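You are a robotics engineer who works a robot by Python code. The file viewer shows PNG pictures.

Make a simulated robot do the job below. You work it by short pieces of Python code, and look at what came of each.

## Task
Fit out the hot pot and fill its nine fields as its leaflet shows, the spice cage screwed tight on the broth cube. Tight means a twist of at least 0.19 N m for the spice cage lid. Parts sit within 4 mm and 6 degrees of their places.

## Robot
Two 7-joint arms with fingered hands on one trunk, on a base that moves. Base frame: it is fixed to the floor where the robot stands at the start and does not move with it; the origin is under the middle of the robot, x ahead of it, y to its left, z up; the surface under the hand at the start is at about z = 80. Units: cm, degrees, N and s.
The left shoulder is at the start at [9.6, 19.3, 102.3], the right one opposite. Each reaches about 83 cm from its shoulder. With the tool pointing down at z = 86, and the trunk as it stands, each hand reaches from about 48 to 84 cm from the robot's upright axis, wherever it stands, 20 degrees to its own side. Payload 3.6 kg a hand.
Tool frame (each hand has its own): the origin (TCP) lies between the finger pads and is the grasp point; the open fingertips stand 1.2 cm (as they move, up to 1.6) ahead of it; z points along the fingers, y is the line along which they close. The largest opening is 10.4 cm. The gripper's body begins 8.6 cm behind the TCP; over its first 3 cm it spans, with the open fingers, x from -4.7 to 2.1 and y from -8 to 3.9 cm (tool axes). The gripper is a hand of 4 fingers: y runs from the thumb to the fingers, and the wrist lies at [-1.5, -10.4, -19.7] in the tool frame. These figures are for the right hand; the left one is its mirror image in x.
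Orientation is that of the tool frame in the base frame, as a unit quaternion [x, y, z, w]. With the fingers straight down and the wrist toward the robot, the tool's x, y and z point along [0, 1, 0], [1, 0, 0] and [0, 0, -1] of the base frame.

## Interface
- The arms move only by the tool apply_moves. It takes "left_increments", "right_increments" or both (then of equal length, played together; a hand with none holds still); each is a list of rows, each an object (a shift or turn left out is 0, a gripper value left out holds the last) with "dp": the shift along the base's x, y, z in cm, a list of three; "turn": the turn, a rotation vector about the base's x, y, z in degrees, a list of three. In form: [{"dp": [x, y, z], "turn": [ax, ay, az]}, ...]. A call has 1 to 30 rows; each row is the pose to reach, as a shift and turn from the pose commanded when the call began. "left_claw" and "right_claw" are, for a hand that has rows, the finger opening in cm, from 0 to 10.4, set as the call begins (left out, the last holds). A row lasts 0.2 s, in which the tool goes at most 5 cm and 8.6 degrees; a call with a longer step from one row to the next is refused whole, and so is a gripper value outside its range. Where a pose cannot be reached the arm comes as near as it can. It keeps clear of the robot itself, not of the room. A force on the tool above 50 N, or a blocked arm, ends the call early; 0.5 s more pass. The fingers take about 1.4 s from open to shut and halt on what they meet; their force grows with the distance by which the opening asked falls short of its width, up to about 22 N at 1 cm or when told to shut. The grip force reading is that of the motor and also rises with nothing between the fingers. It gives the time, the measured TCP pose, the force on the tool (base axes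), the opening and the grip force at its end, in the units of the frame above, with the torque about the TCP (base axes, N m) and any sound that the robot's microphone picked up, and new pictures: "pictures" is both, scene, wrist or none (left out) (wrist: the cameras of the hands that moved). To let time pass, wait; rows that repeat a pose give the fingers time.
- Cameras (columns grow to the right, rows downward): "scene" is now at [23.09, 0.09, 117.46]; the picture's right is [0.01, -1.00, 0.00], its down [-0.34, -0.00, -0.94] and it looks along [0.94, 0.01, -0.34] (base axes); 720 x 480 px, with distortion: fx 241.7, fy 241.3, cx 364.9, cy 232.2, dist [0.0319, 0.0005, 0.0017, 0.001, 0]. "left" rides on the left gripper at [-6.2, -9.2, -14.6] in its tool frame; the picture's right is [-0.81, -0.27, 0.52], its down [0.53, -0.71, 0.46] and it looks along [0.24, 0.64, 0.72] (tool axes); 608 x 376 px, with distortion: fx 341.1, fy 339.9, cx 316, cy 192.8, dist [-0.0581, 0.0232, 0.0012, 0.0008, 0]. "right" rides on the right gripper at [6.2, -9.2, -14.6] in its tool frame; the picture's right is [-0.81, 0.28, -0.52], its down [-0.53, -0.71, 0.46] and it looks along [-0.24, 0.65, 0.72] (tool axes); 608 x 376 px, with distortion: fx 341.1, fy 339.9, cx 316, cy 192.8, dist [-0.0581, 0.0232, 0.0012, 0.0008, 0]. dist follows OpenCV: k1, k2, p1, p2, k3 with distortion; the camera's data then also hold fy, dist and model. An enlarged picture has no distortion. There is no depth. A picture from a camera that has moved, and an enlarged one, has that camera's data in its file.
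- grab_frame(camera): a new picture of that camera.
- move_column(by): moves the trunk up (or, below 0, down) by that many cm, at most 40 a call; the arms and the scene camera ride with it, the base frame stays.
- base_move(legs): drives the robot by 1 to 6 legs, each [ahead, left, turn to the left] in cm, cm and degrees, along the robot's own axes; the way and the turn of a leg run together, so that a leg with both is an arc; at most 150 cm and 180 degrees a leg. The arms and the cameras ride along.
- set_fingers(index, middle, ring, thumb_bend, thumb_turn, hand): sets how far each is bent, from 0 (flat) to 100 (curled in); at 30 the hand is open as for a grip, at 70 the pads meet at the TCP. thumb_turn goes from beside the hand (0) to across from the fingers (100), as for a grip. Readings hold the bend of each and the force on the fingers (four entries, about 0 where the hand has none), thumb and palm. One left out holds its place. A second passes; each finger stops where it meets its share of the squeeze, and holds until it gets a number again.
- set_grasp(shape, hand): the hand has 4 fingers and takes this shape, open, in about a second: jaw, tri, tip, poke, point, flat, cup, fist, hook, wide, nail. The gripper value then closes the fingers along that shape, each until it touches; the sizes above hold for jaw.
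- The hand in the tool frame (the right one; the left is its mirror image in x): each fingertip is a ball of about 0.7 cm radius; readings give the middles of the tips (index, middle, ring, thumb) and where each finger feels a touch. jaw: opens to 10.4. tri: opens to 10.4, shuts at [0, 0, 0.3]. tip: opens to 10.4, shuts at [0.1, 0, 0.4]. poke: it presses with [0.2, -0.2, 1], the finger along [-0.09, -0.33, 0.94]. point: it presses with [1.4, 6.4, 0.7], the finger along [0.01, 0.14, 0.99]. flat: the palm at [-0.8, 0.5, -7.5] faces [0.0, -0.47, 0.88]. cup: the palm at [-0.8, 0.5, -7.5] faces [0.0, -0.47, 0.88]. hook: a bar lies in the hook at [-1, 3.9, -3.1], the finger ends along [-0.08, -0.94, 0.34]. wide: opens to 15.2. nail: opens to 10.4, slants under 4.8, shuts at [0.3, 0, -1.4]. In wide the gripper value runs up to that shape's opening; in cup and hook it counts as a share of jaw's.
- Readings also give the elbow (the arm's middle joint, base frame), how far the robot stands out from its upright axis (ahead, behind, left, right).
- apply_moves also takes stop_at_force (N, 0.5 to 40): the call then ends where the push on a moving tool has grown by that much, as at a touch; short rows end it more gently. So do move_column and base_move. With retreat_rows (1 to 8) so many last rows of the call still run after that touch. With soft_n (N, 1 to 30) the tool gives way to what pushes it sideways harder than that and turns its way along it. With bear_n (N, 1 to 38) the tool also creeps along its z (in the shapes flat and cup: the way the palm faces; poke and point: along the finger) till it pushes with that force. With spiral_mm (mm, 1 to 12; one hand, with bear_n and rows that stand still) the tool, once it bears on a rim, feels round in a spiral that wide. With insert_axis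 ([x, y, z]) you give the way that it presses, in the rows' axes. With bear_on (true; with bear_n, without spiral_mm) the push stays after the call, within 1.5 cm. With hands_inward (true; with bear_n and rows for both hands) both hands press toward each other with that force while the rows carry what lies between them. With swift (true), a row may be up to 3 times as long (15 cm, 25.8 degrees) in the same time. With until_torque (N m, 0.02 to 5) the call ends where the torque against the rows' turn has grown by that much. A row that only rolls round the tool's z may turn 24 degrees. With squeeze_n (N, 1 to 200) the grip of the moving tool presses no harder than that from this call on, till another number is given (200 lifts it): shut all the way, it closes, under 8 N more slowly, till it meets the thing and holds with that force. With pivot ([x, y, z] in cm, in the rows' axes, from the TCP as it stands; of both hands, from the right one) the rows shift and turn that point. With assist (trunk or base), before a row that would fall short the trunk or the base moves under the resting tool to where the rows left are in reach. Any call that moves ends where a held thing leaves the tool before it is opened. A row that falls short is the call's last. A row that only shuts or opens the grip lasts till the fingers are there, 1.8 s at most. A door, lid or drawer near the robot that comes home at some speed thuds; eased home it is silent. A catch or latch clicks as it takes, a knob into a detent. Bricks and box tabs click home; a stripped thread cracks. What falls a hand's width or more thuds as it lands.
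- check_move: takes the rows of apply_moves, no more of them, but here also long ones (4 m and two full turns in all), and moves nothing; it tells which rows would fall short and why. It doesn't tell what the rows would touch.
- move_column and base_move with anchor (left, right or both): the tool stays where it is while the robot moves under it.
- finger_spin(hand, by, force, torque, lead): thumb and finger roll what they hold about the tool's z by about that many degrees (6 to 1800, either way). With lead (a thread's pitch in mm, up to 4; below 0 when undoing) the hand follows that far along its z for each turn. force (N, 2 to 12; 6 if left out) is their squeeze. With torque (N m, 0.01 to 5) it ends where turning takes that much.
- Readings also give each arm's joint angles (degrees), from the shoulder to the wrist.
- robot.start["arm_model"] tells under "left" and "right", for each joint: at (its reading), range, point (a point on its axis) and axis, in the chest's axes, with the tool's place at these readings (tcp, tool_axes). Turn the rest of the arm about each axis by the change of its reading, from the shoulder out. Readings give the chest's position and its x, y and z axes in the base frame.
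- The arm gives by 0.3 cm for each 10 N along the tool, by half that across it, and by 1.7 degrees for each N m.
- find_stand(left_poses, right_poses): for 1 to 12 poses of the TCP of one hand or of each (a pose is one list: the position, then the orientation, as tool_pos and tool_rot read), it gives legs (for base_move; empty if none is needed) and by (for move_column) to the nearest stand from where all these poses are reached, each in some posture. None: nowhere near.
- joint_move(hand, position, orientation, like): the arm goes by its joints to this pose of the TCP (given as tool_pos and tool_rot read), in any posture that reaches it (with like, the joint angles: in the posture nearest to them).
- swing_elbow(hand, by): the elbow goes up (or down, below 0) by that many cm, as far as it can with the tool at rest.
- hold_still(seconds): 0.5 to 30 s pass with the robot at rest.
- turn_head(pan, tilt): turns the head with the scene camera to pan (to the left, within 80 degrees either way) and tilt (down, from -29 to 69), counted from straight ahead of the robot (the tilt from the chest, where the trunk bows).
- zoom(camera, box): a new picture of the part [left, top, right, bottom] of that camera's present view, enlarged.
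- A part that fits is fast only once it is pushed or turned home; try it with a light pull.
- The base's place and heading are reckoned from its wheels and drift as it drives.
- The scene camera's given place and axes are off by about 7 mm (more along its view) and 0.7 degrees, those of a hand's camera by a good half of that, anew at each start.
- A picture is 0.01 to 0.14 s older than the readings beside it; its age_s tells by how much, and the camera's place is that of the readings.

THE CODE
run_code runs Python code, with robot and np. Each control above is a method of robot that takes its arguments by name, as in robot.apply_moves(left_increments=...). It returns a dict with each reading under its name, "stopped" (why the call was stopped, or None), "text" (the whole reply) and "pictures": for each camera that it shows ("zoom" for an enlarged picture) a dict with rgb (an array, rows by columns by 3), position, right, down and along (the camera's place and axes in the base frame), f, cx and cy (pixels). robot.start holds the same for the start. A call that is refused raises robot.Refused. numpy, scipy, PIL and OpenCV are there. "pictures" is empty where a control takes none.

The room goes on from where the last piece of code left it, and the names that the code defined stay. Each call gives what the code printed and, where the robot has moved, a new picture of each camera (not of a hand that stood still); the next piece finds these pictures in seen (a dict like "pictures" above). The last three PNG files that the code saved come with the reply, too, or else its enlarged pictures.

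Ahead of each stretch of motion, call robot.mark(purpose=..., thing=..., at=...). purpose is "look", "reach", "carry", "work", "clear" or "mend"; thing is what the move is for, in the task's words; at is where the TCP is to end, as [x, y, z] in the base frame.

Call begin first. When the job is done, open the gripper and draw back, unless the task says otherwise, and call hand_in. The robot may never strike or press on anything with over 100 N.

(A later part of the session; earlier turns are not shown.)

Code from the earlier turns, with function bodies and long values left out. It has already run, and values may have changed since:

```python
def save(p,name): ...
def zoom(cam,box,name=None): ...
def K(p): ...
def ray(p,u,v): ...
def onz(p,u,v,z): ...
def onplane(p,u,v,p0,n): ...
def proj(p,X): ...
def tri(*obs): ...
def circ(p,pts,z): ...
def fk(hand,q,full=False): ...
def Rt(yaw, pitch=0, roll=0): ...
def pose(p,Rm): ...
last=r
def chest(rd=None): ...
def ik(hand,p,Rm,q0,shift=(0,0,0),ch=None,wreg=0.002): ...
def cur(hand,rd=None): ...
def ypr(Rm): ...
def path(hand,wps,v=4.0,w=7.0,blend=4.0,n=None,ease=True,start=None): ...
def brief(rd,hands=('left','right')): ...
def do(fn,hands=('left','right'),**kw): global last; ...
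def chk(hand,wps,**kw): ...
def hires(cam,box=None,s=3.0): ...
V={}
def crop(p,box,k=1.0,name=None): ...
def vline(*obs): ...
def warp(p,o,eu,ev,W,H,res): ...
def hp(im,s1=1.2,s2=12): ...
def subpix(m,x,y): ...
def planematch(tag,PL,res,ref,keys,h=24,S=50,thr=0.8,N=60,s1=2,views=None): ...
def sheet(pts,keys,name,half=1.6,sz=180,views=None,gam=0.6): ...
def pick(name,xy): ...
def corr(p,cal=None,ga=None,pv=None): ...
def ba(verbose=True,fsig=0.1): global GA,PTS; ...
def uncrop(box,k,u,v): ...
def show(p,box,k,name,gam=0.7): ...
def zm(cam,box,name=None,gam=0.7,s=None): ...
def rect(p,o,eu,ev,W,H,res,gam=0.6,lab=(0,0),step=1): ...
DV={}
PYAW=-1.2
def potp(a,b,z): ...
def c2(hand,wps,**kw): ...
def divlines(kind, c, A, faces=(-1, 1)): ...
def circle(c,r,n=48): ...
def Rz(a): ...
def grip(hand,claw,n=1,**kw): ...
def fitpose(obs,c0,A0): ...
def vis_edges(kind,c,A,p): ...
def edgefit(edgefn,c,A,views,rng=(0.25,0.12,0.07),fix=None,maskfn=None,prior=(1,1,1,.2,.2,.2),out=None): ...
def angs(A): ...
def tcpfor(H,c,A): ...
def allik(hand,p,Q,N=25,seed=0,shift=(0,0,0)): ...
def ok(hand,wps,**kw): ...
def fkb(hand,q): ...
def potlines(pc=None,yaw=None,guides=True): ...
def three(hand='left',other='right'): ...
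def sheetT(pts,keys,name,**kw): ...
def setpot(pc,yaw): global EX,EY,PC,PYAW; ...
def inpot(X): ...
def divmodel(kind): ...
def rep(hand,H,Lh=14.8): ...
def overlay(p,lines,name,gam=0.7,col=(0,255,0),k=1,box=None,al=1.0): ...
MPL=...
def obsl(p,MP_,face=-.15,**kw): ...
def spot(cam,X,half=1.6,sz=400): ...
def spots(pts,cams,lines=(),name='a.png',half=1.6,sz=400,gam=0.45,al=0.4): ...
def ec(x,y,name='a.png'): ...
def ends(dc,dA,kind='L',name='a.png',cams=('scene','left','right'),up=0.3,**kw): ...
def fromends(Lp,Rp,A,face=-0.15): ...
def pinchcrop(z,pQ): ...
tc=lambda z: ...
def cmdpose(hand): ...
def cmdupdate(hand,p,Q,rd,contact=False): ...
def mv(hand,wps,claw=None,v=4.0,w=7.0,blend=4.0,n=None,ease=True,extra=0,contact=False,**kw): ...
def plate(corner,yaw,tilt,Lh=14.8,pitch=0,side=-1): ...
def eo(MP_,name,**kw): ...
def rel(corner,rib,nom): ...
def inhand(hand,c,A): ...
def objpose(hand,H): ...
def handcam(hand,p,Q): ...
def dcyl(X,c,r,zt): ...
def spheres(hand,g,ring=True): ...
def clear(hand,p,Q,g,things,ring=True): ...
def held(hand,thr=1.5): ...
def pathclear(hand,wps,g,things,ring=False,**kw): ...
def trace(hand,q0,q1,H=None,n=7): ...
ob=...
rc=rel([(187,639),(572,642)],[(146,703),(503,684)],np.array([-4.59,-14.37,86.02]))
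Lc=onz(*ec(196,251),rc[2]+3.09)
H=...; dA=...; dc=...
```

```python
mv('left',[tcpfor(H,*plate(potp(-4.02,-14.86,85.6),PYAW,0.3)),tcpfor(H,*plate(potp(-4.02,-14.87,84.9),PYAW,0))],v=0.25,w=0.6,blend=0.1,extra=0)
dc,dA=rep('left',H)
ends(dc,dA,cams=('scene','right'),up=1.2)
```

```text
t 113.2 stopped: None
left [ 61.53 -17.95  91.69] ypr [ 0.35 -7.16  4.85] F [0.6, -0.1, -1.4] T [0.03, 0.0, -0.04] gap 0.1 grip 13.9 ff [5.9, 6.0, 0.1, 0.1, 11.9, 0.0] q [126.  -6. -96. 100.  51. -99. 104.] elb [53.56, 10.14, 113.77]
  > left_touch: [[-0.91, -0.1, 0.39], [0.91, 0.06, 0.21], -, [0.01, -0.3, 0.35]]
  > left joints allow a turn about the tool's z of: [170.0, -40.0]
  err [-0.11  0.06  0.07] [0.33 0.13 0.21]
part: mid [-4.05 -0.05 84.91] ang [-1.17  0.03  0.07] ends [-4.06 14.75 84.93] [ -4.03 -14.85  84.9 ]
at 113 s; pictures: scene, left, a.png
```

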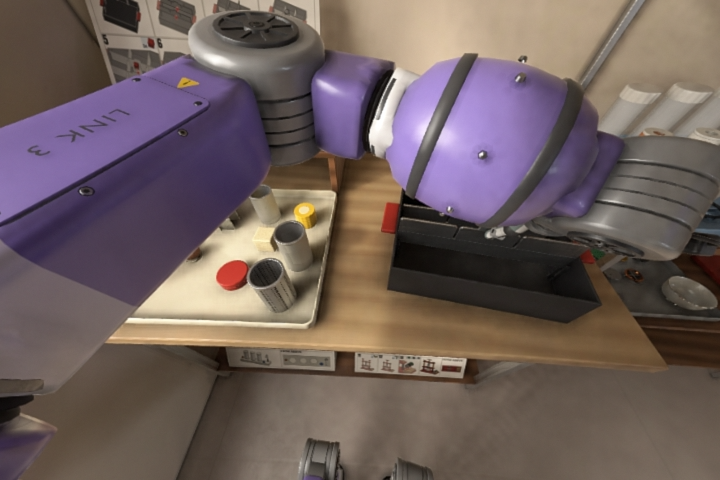

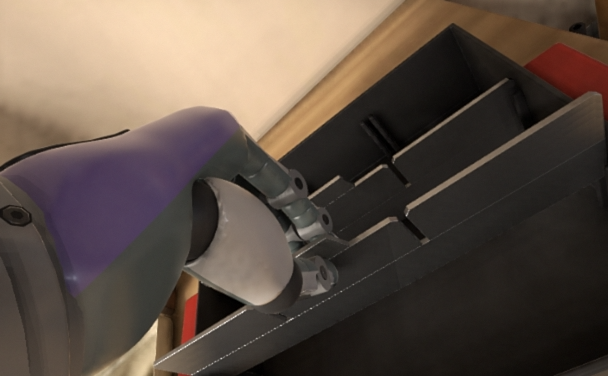

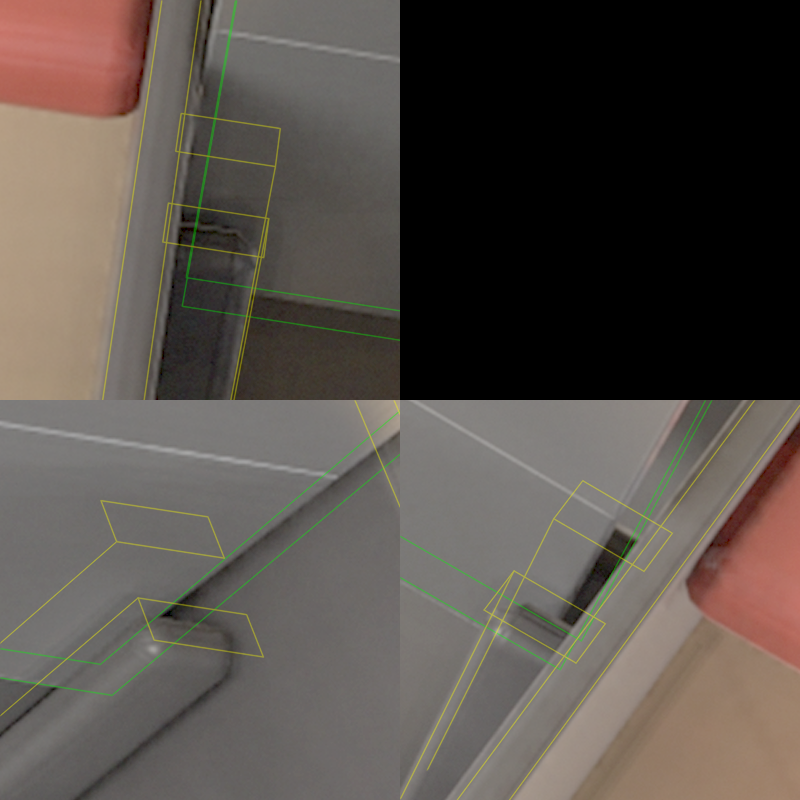

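```python
mv('left',[tcpfor(H,potp(-4.02,-0.06,80.4),Rz(PYAW))],v=0.5,stop_at_force=3.5,contact=True)
dc,dA=rep('left',H)
zs=zm('scene',[380,160,610,330],s=4);overlay(zs,divlines('L',potp(-4,0,80.65),Rz(PYAW),(-1,))+divlines('L',potp(4,0,80.65),Rz(PYAW),(-1,)),'a.png',gam=0.5,al=0.4);
```

```text
t 116.3 stopped: stopped in row 12 (left hand): the force on the tool changed by as much as was asked; the commanded pose now lies on the row's line, as far along as the tool got
left [ 61.63 -18.08  87.2 ] ypr [ 0.05 -7.39  4.3 ] F [-0.2, 0.3, 1.1] T [0.0, 0.02, -0.03] gap 0.03 grip 14.1 ff [6.3, 6.3, 0.0, 0.0, 12.7, 0.0] q [ 116.   -5.  -96.   99.   42. -101.  102.] elb [53.65, 10.74, 108.36]
  > left_touch: [[-0.91, -0.03, 0.33], [0.87, -0.02, 0.33], -, [-0.02, -0.27, 0.34]]
  > left joints allow a turn about the tool's z of: [170.0, -50.0]
  > stopped in row 12 (left hand): the force on the tool changed by as much as was asked; the commanded pose now lies on the row's line, as far along as the tool got
  err [-0.01 -0.08  0.08] [-0.22 -0.1  -0.16]
part: mid [-4.02 -0.16 80.48] ang [-1.37 -0.1  -0.21] ends [-3.97 14.63 80.42] [ -4.06 -14.96  80.53]
at 116 s; pictures: scene, left, a.png
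```

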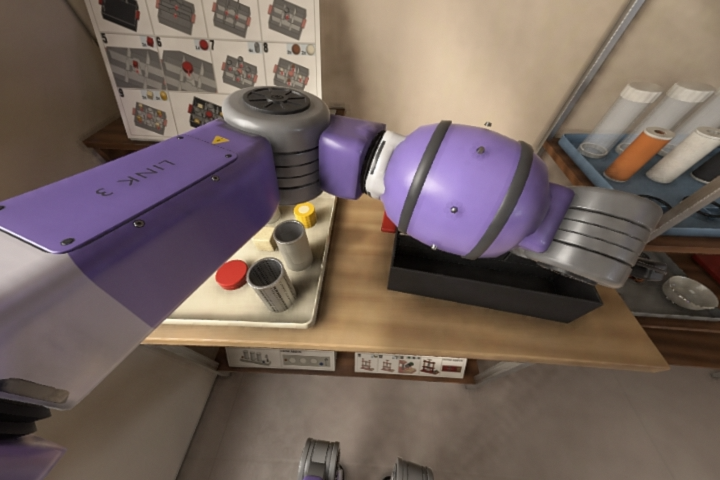

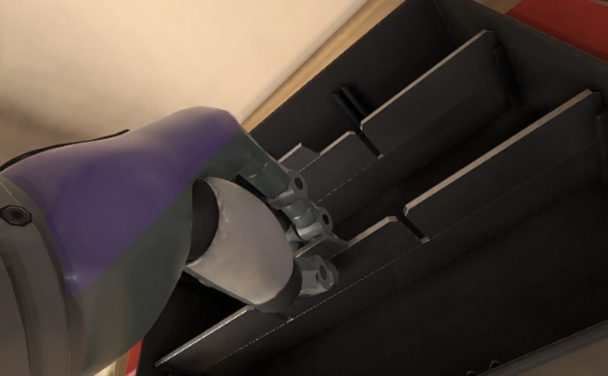

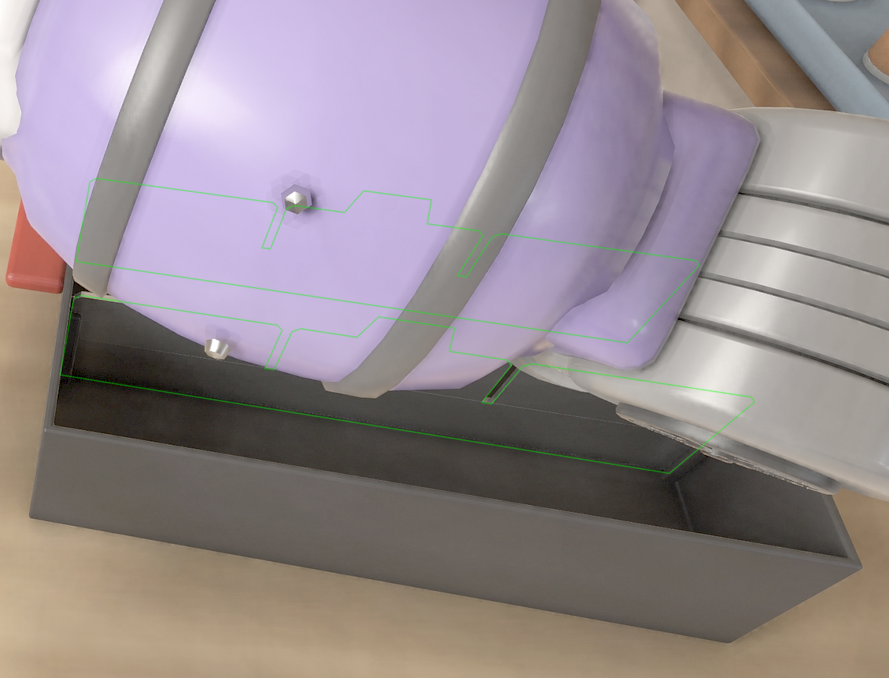

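```python
robot.mark(purpose='clear',thing='second long divider',at=list(cur('left')[0]+[0,0,4]))
p,Q=cmdpose('left')
grip('left',1.3)
c=DV['S1'][0]
w_=[(p+[0,0,6.5],None),([65,15,96],Rt(3,0,0)),([c[0],c[1],96],Rt(7.5,0,0)),([c[0],c[1],91.2],None)]
t=ok('left',w_,blend=6);print(t)
if t=='OK':
    robot.mark(purpose='reach',thing='first short divider',at=[c[0],c[1],87.6])
    mv('left',w_,claw=0.9,blend=6);print(last['left_fingertips'])
    zl=zm('left',[100,100,608,376],s=3)
    LN=divlines('S',[*DV['S1'][0][:2],80.47],Rz(7.5),(-1,))+divlines('S',[*DV['S2'][0][:2],80.47],Rz(7.1),(-1,))
    overlay(zl,LN,'a.png',al=0.6)
    V['s10']=hires('scene',[380,160,610,330],6);V['s10'].update(grp=1,key='s10');zs=corr(V['s10']);overlay(zs,divlines('L',potp(-4,0,80.65),Rz(PYAW),(-1,))+divlines('L',potp(4,0,80.65),Rz(PYAW),(-1,))+potlines(guides=False),'b.png',gam=0.5,al=0.4);
```

```text
t 117.7 stopped: None
left [ 61.63 -18.07  87.18] ypr [ 0.04 -7.39  4.47] F [1.0, -0.5, 0.4] T [0.01, -0.03, 0.01] gap 1.32 grip 0.2 ff [0.2, 0.0, 0.0, 0.0, 0.0, 0.1] q [ 116.   -5.  -96.   99.   42. -101.  102.] elb [53.65, 10.74, 108.36]
  > left_mean force: [0.12, 0.02, 0.39]
  > right_mean force: [0.09, 0.07, -0.14]
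  > left joints allow a turn about the tool's z of: [170.0, -50.0]
OK
t 122.4 stopped: None
left [60.64 44.69 91.27] ypr [7.54 0.32 0.02] F [0.0, 1.1, -0.1] T [-0.02, 0.01, 0.02] gap 0.87 grip 0.0 ff [0.1, 0.0, 0.0, 0.1, 0.0, 0.0] q [111.  98. -81. 109.  77. -54.  23.] elb [21.58, 47.48, 111.97]
  > left joints allow a turn about the tool's z of: [170.0, -160.0]
  err [-0.21  0.04  0.07] [-0.02  0.32  0.04]
[[-0.8, 1.08, 0.46], [0.87, 1.19, 0.41], [2.47, -0.72, -5.5], [-0.01, -1.31, 0.29]]
at 122 s; pictures: scene, left, a.png, b.png
```

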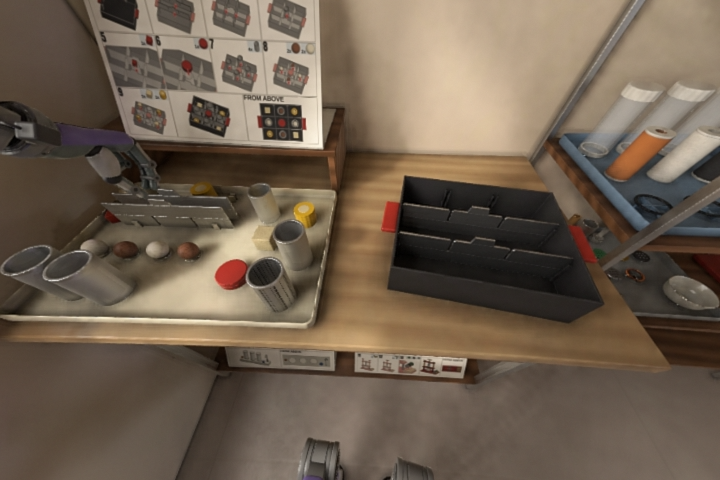

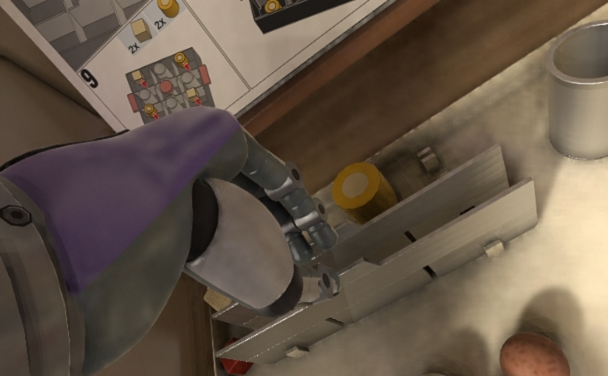

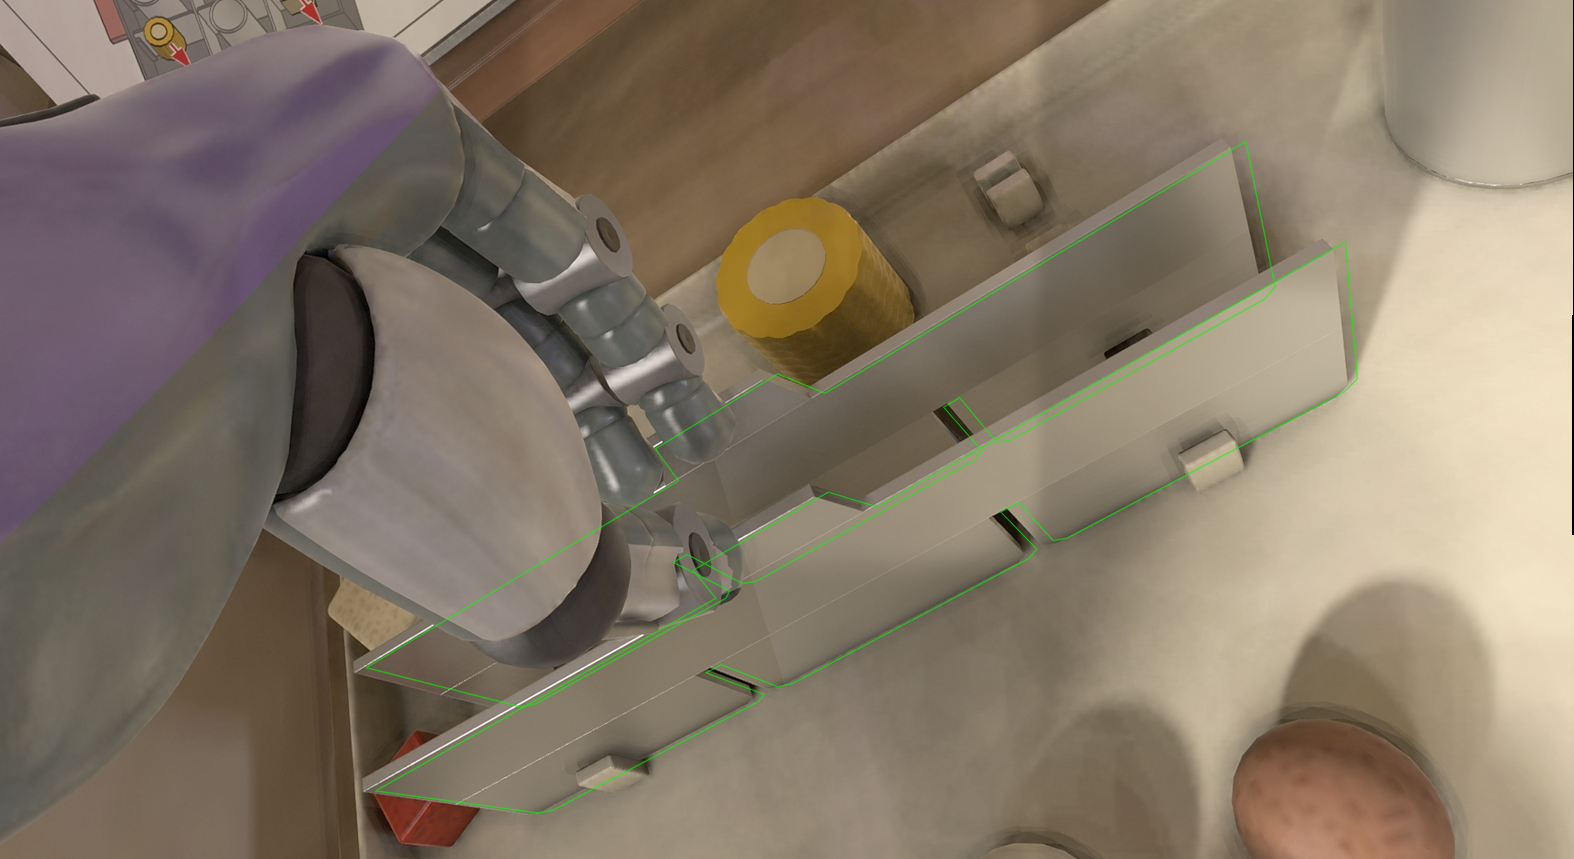

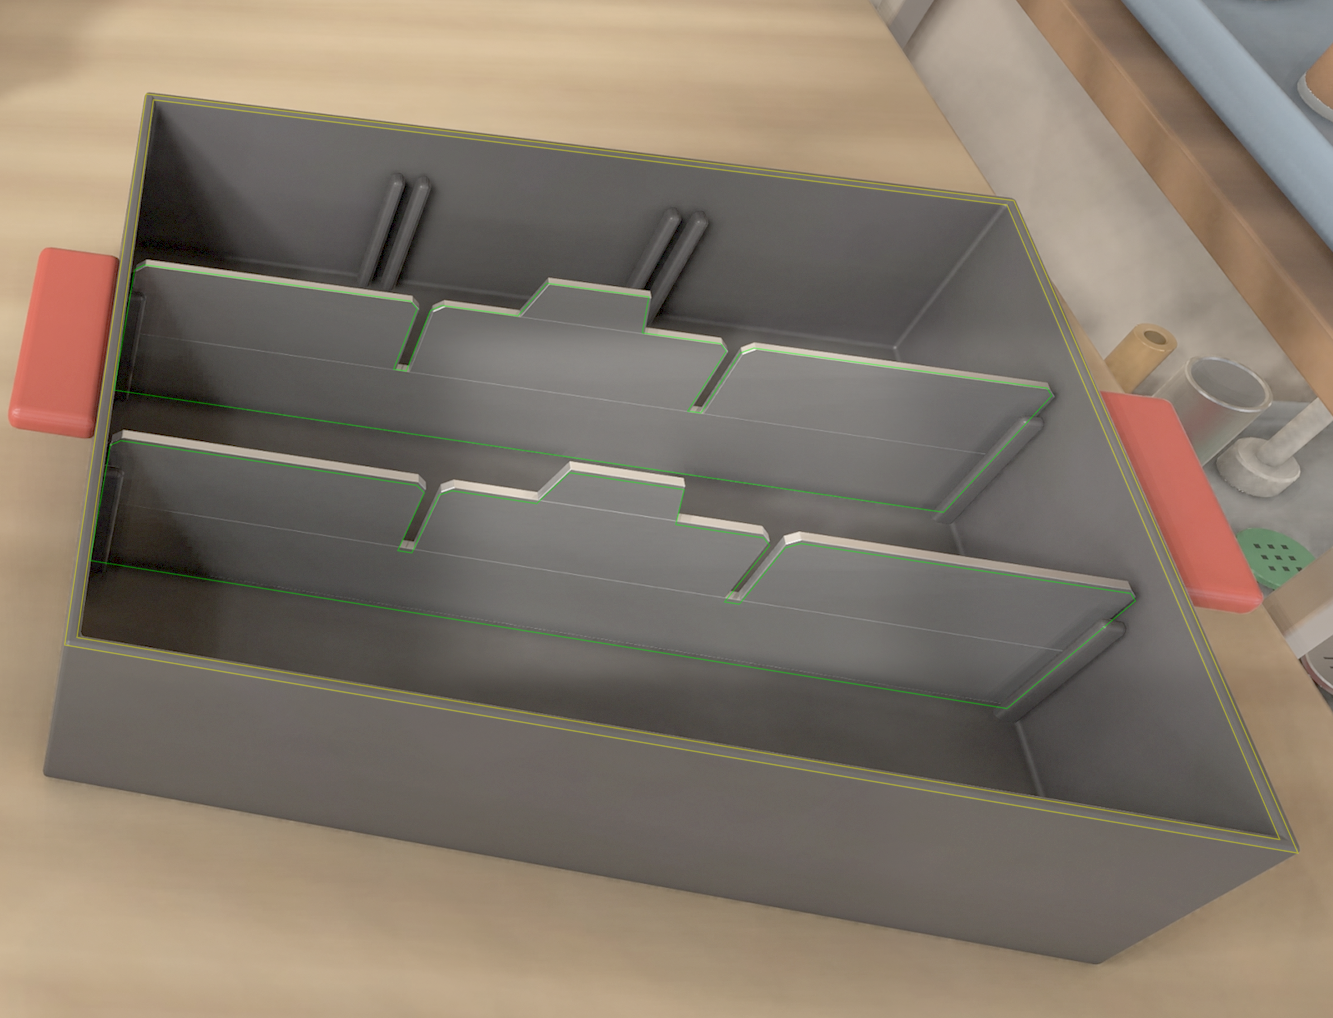

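```python
def pickshort(nm,yaw):
    global H,dc,dA,zl,zs
    c=DV[nm][0];n_=Rz(yaw)[:,0];u_=Rz(yaw)[:,1]
    g=np.array([c[0],c[1],87.6])+0.1*n_+0.05*u_
    mv('left',[(g+[0,0,2],Rt(yaw)),(g,None)],v=0.8,blend=0.5,stop_at_force=4)
    if last['stopped']: return
    grip('left',0,2,squeeze_n=14);print(last['left_fingertips'])
    if held('left'):
        robot.mark(purpose='carry',thing='short divider',at=list(potp(0,-5 if nm=='S1' else 5,87.7)))
        H=inhand('left',np.array([c[0],c[1],80.47]),Rz(yaw))
        mv('left',[(g+[0,0,4],None),(g+[-0.5,-1,11.5],Rt(yaw,7))],v=1.8,extra=1);print(last['left_fingertips'])
        dc,dA=objpose('left',H);dA=Rz(yaw);dc[:2]=cmdpose('left')[0][:2]
        zl=zm('left',[100,120,608,376],s=3);zs=zm('scene',[60,100,260,240],s=6)
        overlay(zl,divlines('S',dc,dA,(-1,)),'a.png',al=0.4);overlay(zs,divlines('S',dc,dA,(-1,)),'b.png',al=0.4)
pickshort('S1',7.5)
```

```text
t 124.4 stopped: stopped in row 6 (left hand): the force on the tool changed by as much as was asked; the commanded pose now lies on the row's line, as far along as the tool got
left [61.1  44.68 88.9 ] ypr [ 7.54 -0.01  0.16] F [-0.8, 0.7, 1.6] T [0.04, 0.0, 0.05] gap 0.91 grip 0.0 ff [0.0, 0.6, 0.0, 0.0, 0.0, 0.0] q [109.  97. -83. 108.  75. -49.  25.] elb [22.11, 47.22, 112.08]
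  > left_touch: [-, [0.79, 2.78, 0.21], -, -]
  > left joints allow a turn about the tool's z of: [170.0, -160.0]
  > stopped in row 6 (left hand): the force on the tool changed by as much as was asked; the commanded pose now lies on the row's line, as far along as the tool got
  err [ 0.16 -0.04  1.3 ] [0.16 0.01 0.04]
at 124 s; pictures: scene, left
```

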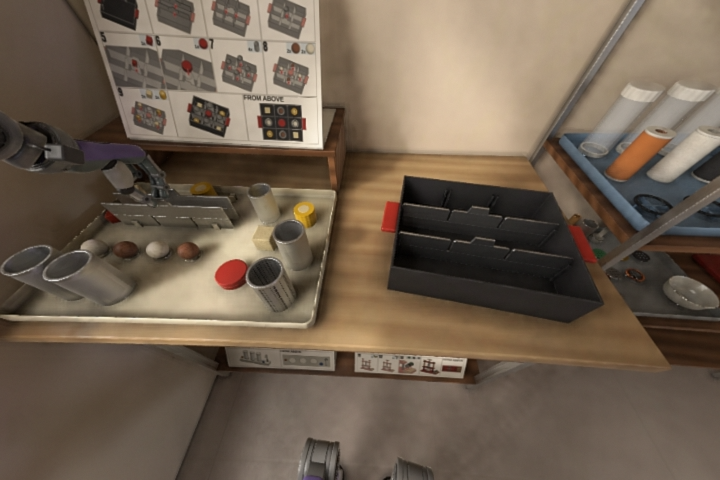

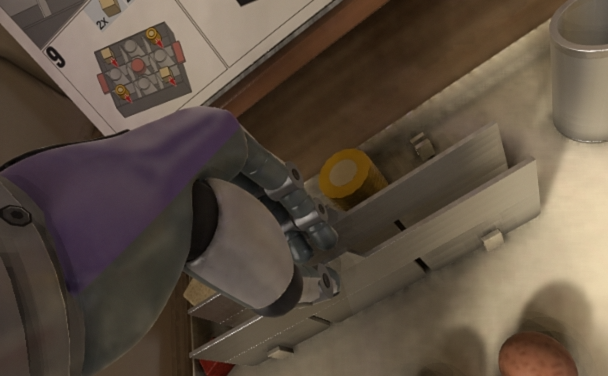

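```python
def pickshort(nm,yaw,pit=12,off=-0.3,first=0.3):
    global H,dc,dA,zl,zs
    c=DV[nm][0];n_=Rz(yaw)[:,0];u_=Rz(yaw)[:,1]
    g=np.array([c[0],c[1],87.65])+off*n_+0.05*u_
    mv('left',[(g+[0,0,1.25+first],Rt(yaw,pit)),(g,None)],v=0.6,w=3,blend=0.2,stop_at_force=4)
    if last['stopped'] and cur('left')[0][2]>87.95: return
    grip('left',0,2,squeeze_n=14);print(last['left_fingertips'])
    if held('left'):
        robot.mark(purpose='carry',thing='short divider',at=list(potp(0,-5 if nm=='S1' else 5,87.7)))
        H=inhand('left',np.array([c[0],c[1],80.47]),Rz(yaw))
        g=cmdpose('left')[0]
        mv('left',[(g+[0,0,4],None),(g+[-0.5,-1,11.5],Rt(yaw,8))],v=1.8,extra=1);print(last['left_fingertips'])
        dc,dA=objpose('left',H);dA=Rz(yaw);dc[:2]=cmdpose('left')[0][:2]
        zl=zm('left',[100,120,608,376],s=3);zs=zm('scene',[60,100,260,240],s=6)
        overlay(zl,divlines('S',dc,dA,(-1,)),'a.png',al=0.4);overlay(zs,divlines('S',dc,dA,(-1,)),'b.png',al=0.4)
pickshort('S1',7.5)
```

```text
t 126.6 stopped: None
left [60.54 44.67 87.47] ypr [  7.47 -11.81   0.29] F [-0.1, 0.1, -0.7] T [0.0, -0.07, 0.03] gap 0.9 grip 0.1 ff [0.0, 0.2, 0.0, 0.0, 0.0, 0.0] q [106. 104. -90. 115.  57. -31.  39.] elb [18.35, 47.13, 112.61]
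  > left joints allow a turn about the tool's z of: [0.0, -140.0]
  err [-0.    0.   -0.18] [0.25 0.22 0.03]
t 127.7 stopped: None
left [60.5  44.76 87.55] ypr [  7.48 -11.73   0.21] F [-1.0, -0.2, -0.1] T [0.01, 0.01, -0.01] gap 0.01 grip 13.3 ff [5.7, 6.6, 0.0, 0.1, 12.4, 0.1] q [106. 104. -90. 115.  57. -31.  39.] elb [18.35, 47.13, 112.61]
  > left_mean force: [0.01, 0.0, 0.18]
  > left_touch: [[-0.79, 0.17, 0.22], [0.93, 0.38, 0.31], -, [-0.03, -0.05, 0.4]]
  > right_mean force: [-0.12, 0.1, 0.03]
  > left joints allow a turn about the tool's z of: [0.0, -140.0]
[[-0.84, 0.68, 0.37], [0.81, 0.72, 0.45], [2.51, -0.71, -5.76], [-0.04, -0.59, 0.25]]
t 129.9 stopped: None
left [59.92 43.77 99.15] ypr [ 7.66 -8.27 -0.23] F [-0.2, 0.6, -1.9] T [0.02, -0.02, 0.0] gap 0.01 grip 14.4 ff [6.3, 6.5, 0.1, 0.0, 12.9, 0.0] q [112. 104. -70. 116.  79. -55.  25.] elb [18.31, 46.88, 112.99]
  > left_touch: [[-0.83, 0.25, 0.31], [0.81, 0.15, 0.3], -, [0.04, -0.09, 0.44]]
  > left joints allow a turn about the tool's z of: [180.0, -80.0]
  err [-0.12  0.1   0.09] [-0.19 -0.3   0.12]
[[-0.93, 0.62, 0.35], [0.81, 0.72, 0.45], [2.46, -0.5, -6.56], [-0.04, -0.59, 0.25]]
at 130 s; pictures: scene, left, a.png, b.png
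```

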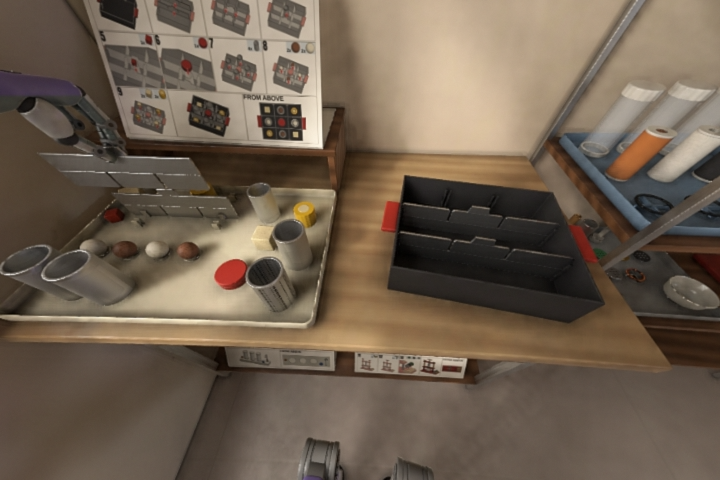

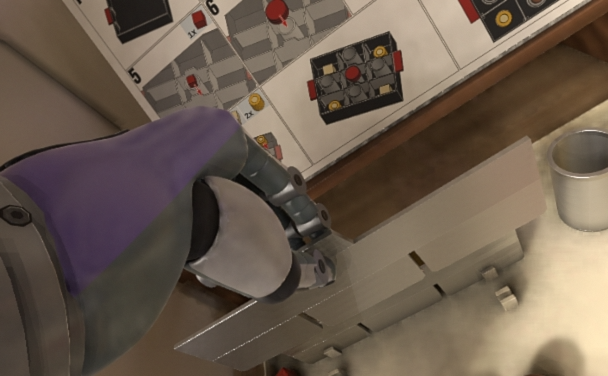

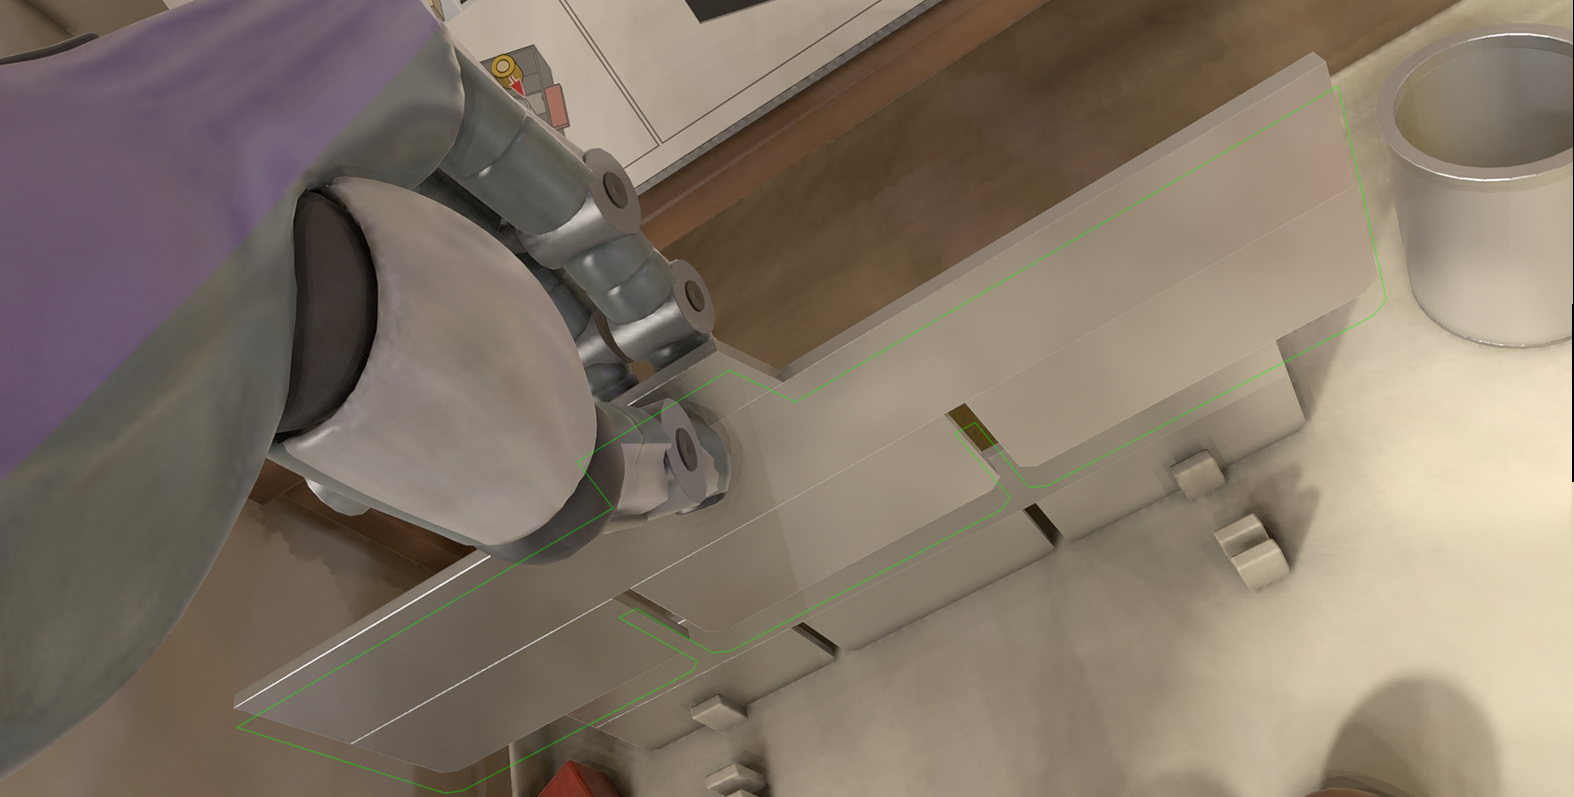

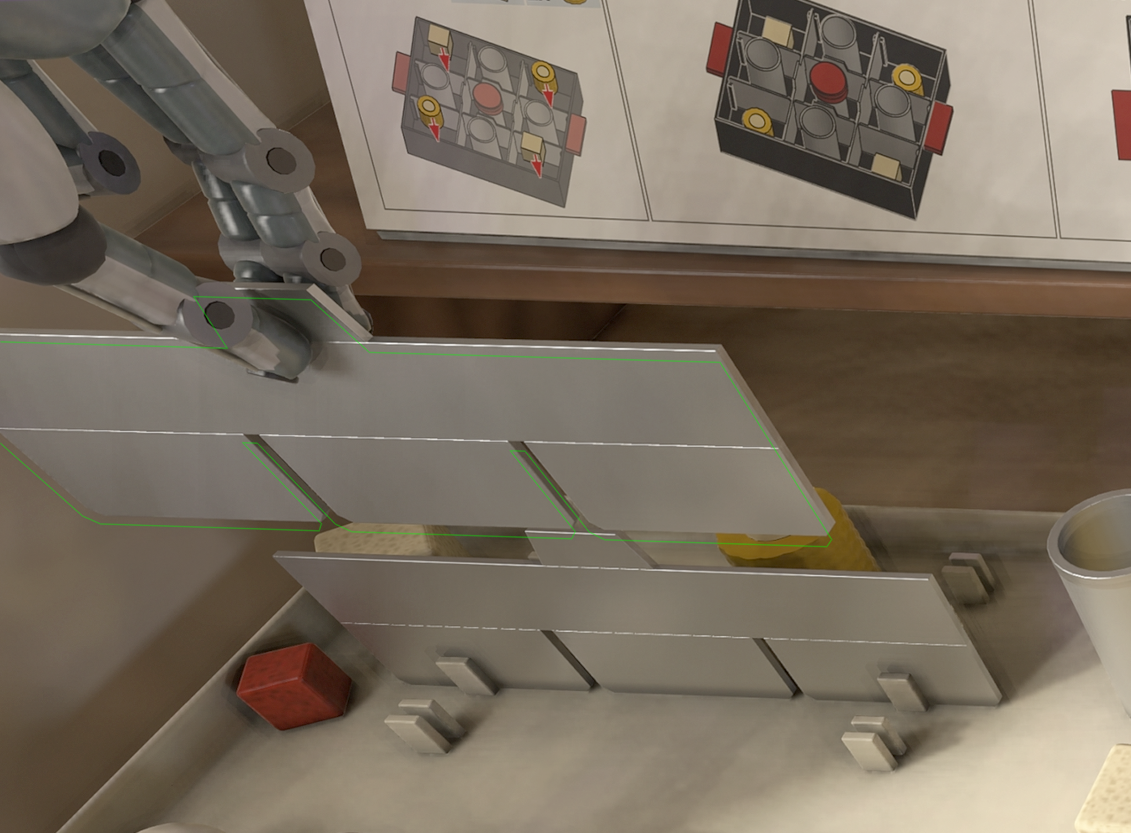

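```python
MPS={'TR':(-11.8,6.6),'MR':(-11.8,3.35),'BRc':(-11.8,.3),'BR':(-11.5,0),'SR':(-4,3.35),'SL':(4,3.35),'ML':(11.8,3.35),'TL':(11.8,6.6),'BLc':(11.8,.3),'BL':(11.5,0),'tabR':(-2,6.6),'tabRT':(-1.6,8.2),'tabL':(2,6.6),'tabLT':(1.6,8.2)}
ob=obsl(zl,MPS,TR=(1326,62),MR=(1355,186),BRc=(1378,273),SR=(955,408),tabR=(783,381),tabRT=(715,351),SL=(623,593),ML=(351,743),TL=(234,708))+obsl(zs,MPS,TR=(716,351),MR=(777,448),BRc=(830,525),SR=(516,441),tabR=(363,343),tabRT=(307,291),SL=(251,434))
dc,dA=fitpose(ob,dc,dA);H=inhand('left',dc,dA);print(dc,angs(dA),H[0])
print(np.round([np.linalg.norm(proj(p,dc+dA@np.array(m))[0]-uv)/p['f']*1000 for p,m,uv in ob],1))
def shortway(b):
    return [tcpfor(H,[63,18,92.5],Rz(-40)),tcpfor(H,potp(0,b+3,92.3),Rz(PYAW-90)),tcpfor(H,potp(0,b,91),Rz(PYAW-90)),tcpfor(H,potp(0,b,88.6),Rz(PYAW-90))]
w_=shortway(-5);print(w_[-1][0],ypr(w_[-1][1]));c2('left',w_+[tcpfor(H,potp(0,-5,80.6),Rz(PYAW-90))],v=3,w=5,blend=5)
q1,e,pts=ik('left',*w_[-1],np.array([120,-10,-80,50,100,-65,-40.]));print(q1.round(),e,pts[3].round(),pts[5].round())
```

```text
res 4.3
[60.36 43.67 92.25] [ 7.03 -0.67 -0.71] [-0.07 -0.62  6.82]
[0.4 0.9 4.3 0.6 2.2 1.4 2.7 0.5 0.2 3.9 3.8 1.1 3.5 4.8 4.1 3.6]
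[ 65.46 -22.61  95.44] [-90.78  -7.42   0.64]
every row is in reach
[117.   5. -78.  75.  99. -59. -26.] 0.0007985329914894129 [ 54.  16. 109.] [ 67. -10. 114.]
at 130 s; pictures: scene
```

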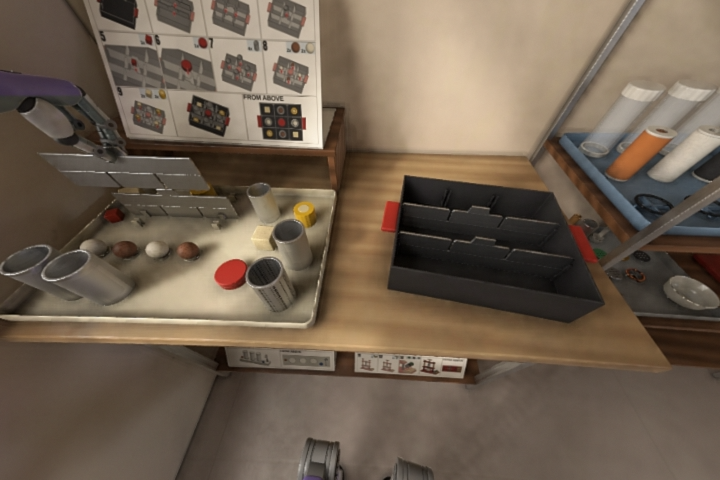

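```python
mv('left',w_,v=2.8,w=4.5,blend=5,extra=1)
dc,dA=rep('left',H,11.8);print(last['left_fingertips'])
def shortspots(dc,dA,name='a.png',**kw):
    spots([dc+dA@np.r_[0,m] for m in((11.6,0),(4,0),(-4,0),(-11.6,0))],('scene','left','right'),divlines('S',dc,dA)+potlines(),name,**{'half':2.2,'sz':380,**kw})
shortspots(dc,dA)
```

```text
t 136.1 stopped: None
left [ 65.41 -22.53  95.44] ypr [-90.73  -7.45   0.62] F [-0.2, -0.3, -1.5] T [-0.01, -0.02, -0.01] gap 0.01 grip 13.7 ff [7.3, 6.2, 0.1, 0.0, 13.7, 0.0] q [116.   5. -76.  76.  97. -60. -25.] elb [53.97, 15.76, 108.5]
  > left_touch: [[-0.73, 0.16, 0.31], [0.86, 0.24, 0.32], -, [-0.02, -0.08, 0.27]]
  > left joints allow a turn about the tool's z of: [50.0, -130.0]
  err [-0.05  0.08 -0.  ] [-0.03  0.02  0.05]
part: mid [-0.01 -4.98 88.6 ] ang [-91.2   -0.01  -0.01] ends [11.79 -4.98 88.6 ] [-11.81  -4.98  88.6 ]
[[-0.82, 0.58, 0.32], [0.81, 0.72, 0.45], [2.46, -0.5, -6.56], [-0.04, -0.59, 0.25]]
at 136 s; pictures: scene, left, a.png
```

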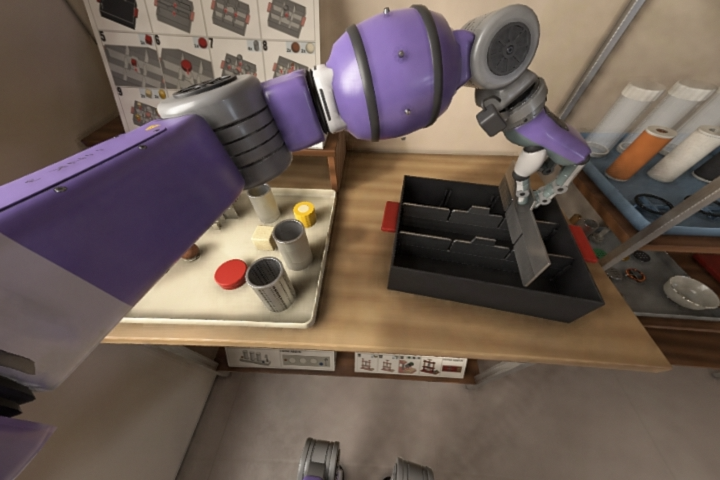

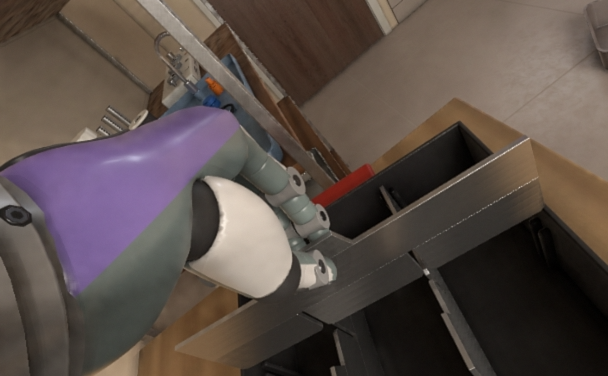

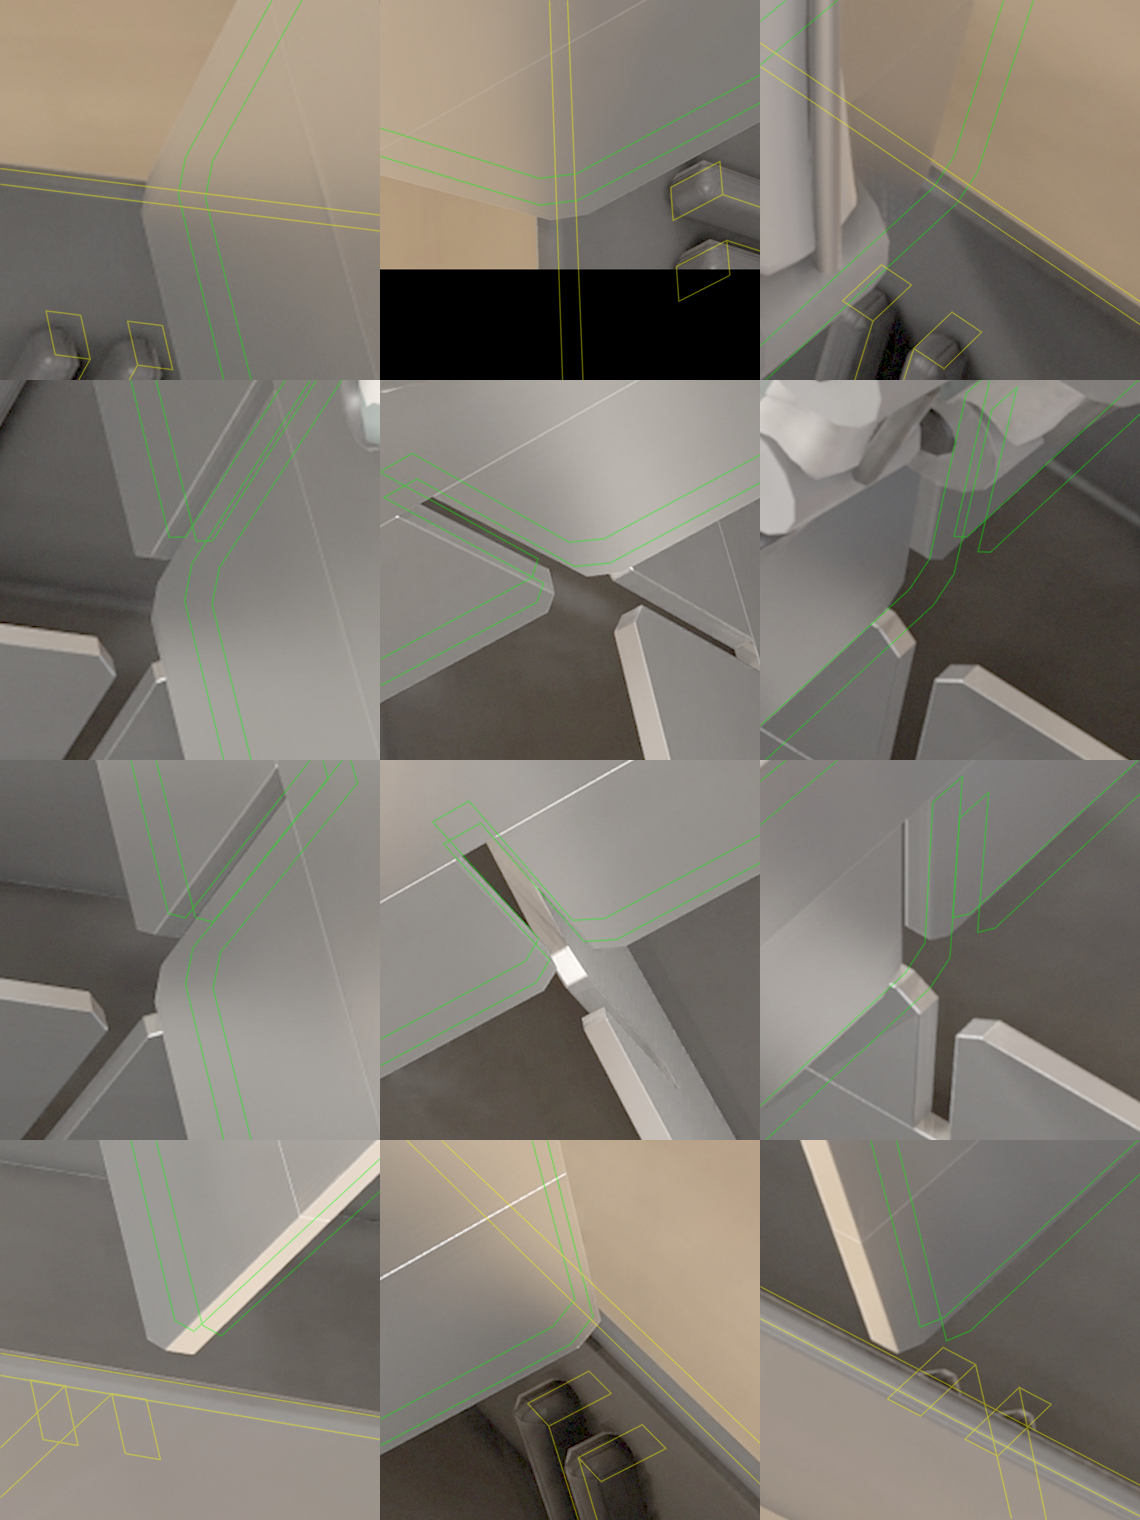

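```python
def eo2(name,lst):
    out=[]
    for m,xy in lst:
        p,u,w=ec(*xy,name);out.append((p,m,np.array([u,w],float)))
    return out
f_,b_=-.15,.15
ob=eo2('a.png',[((f_,11.8,.3),(152,172)),((f_,11.5,0),(143,213)),((f_,4.52,0),(135,553)),((f_,3.78,.3),(160,583)),((f_,3.48,0),(151,618)),((f_,-3.48,0),(137,930)),((f_,-4.22,.3),(163,965)),((f_,-4.52,0),(155,1000)),((f_,-11.5,0),(146,1338)),((f_,-11.8,.3),(166,1350)),((b_,-11.8,.3),(193,1354)),((f_,-11.8,3.35),(299,1216)),
 ((f_,11.8,.3),(549,219)),((f_,11.5,0),(583,214)),((f_,4.52,0),(548,611)),((f_,4,3.35),(409,510)),((f_,-3.48,0),(543,989)),((f_,-4.52,0),(627,946)),((f_,-4,3.35),(471,850)),((f_,-11.5,0),(578,1346)),((f_,-11.8,.3),(600,1321)),((f_,-11.8,3.35),(567,1173)),
 ((b_,-11.8,.3),(898,1352)),((f_,-11.8,.3),(873,1338)),((b_,-11.8,3.35),(862,1243)),((b_,-11.5,0),(925,1344)),((b_,-3.48,0),(950,936))])
dc,dA=fitpose(ob,dc,dA);H=inhand('left',dc,dA);rep('left',H,11.8)
print(np.round([np.linalg.norm(proj(p,dc+dA@np.array(m))[0]-uv)/p['f']*1000 for p,m,uv in ob],1))
for n,o in dict(farL=[(48,361),(708,266),(857,311)],farR=[(130,372),(706,183),(925,360)],slotFar=[(115,675),(622,628)],slotNear=[(106,1028),(586,1019)]).items():
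    X,e=tri(*[ec(*q) for q in o]);print(n,inpot(X),e)
```

```text
res 12.0
part: mid [-0.14 -4.84 88.47] ang [-90.9   -1.64   0.26] ends [11.66 -4.77 88.52] [-11.94  -4.9   88.41]
[ 3.   3.9  4.1  3.7  4.1  4.4  3.8  4.1  4.8  4.2  4.5  5.   2.   3.5  2.9  5.9  6.1  4.3  8.7  6.5  6.5  7.7 12.1 11.6 11.6 11.4  8.4]
farL [11.47 -4.48 86.09] [0.12 0.2  0.08]
farR [11.39 -5.41 86.12] [0.12 0.19 0.08]
slotFar [ 4.75 -5.35 86.09] [0.02 0.02]
slotNear [-3.51 -5.19 86.42] [0.08 0.08]
at 136 s; pictures: none, as the robot has not moved
```

```python
for a_,b2 in [((166,1350),(600,1321)),((166,1350),(873,1338)),((600,1321),(873,1338)),((193,1354),(898,1352))]:
    X,e=tri(ec(*a_),ec(*b2));print(inpot(X),e)
zs=zm('scene',[470,150,600,300],s=6);zl=zm('left',[150,120,580,376],s=3);zr=zm('right',[0,0,220,260],s=4)
LN=divlines('S',dc,dA)+potlines(guides=False)+[(l,(0,255,255)) for a in(-4,4) for l in divlines('L',potp(a,0,80.65),Rz(PYAW),(-1,))]
for z,n in((zs,'a.png'),(zl,'b.png'),(zr,'c.png')): overlay(z,LN,n,gam=0.55,al=0.5)
for cam in('scene','left','right'):
    g=robot.grab_frame(camera=cam)['pictures'][cam];print(cam,g['age_s'],g['position'])
```

```text
[-11.9   -4.79  88.58] [0.11 0.11]
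[-12.1   -4.54  88.8 ] [0.03 0.03]
[-11.99  -4.66  88.87] [0.18 0.18]
[-12.1   -4.83  88.81] [0.03 0.03]
scene 0.033 [ 33.77  -1.77 121.75]
left 0.057 [ 59.16 -11.32 108.63]
right 0.033 [ 43.2  -34.82 126.61]
at 136 s; pictures: a.png, b.png, c.png
```

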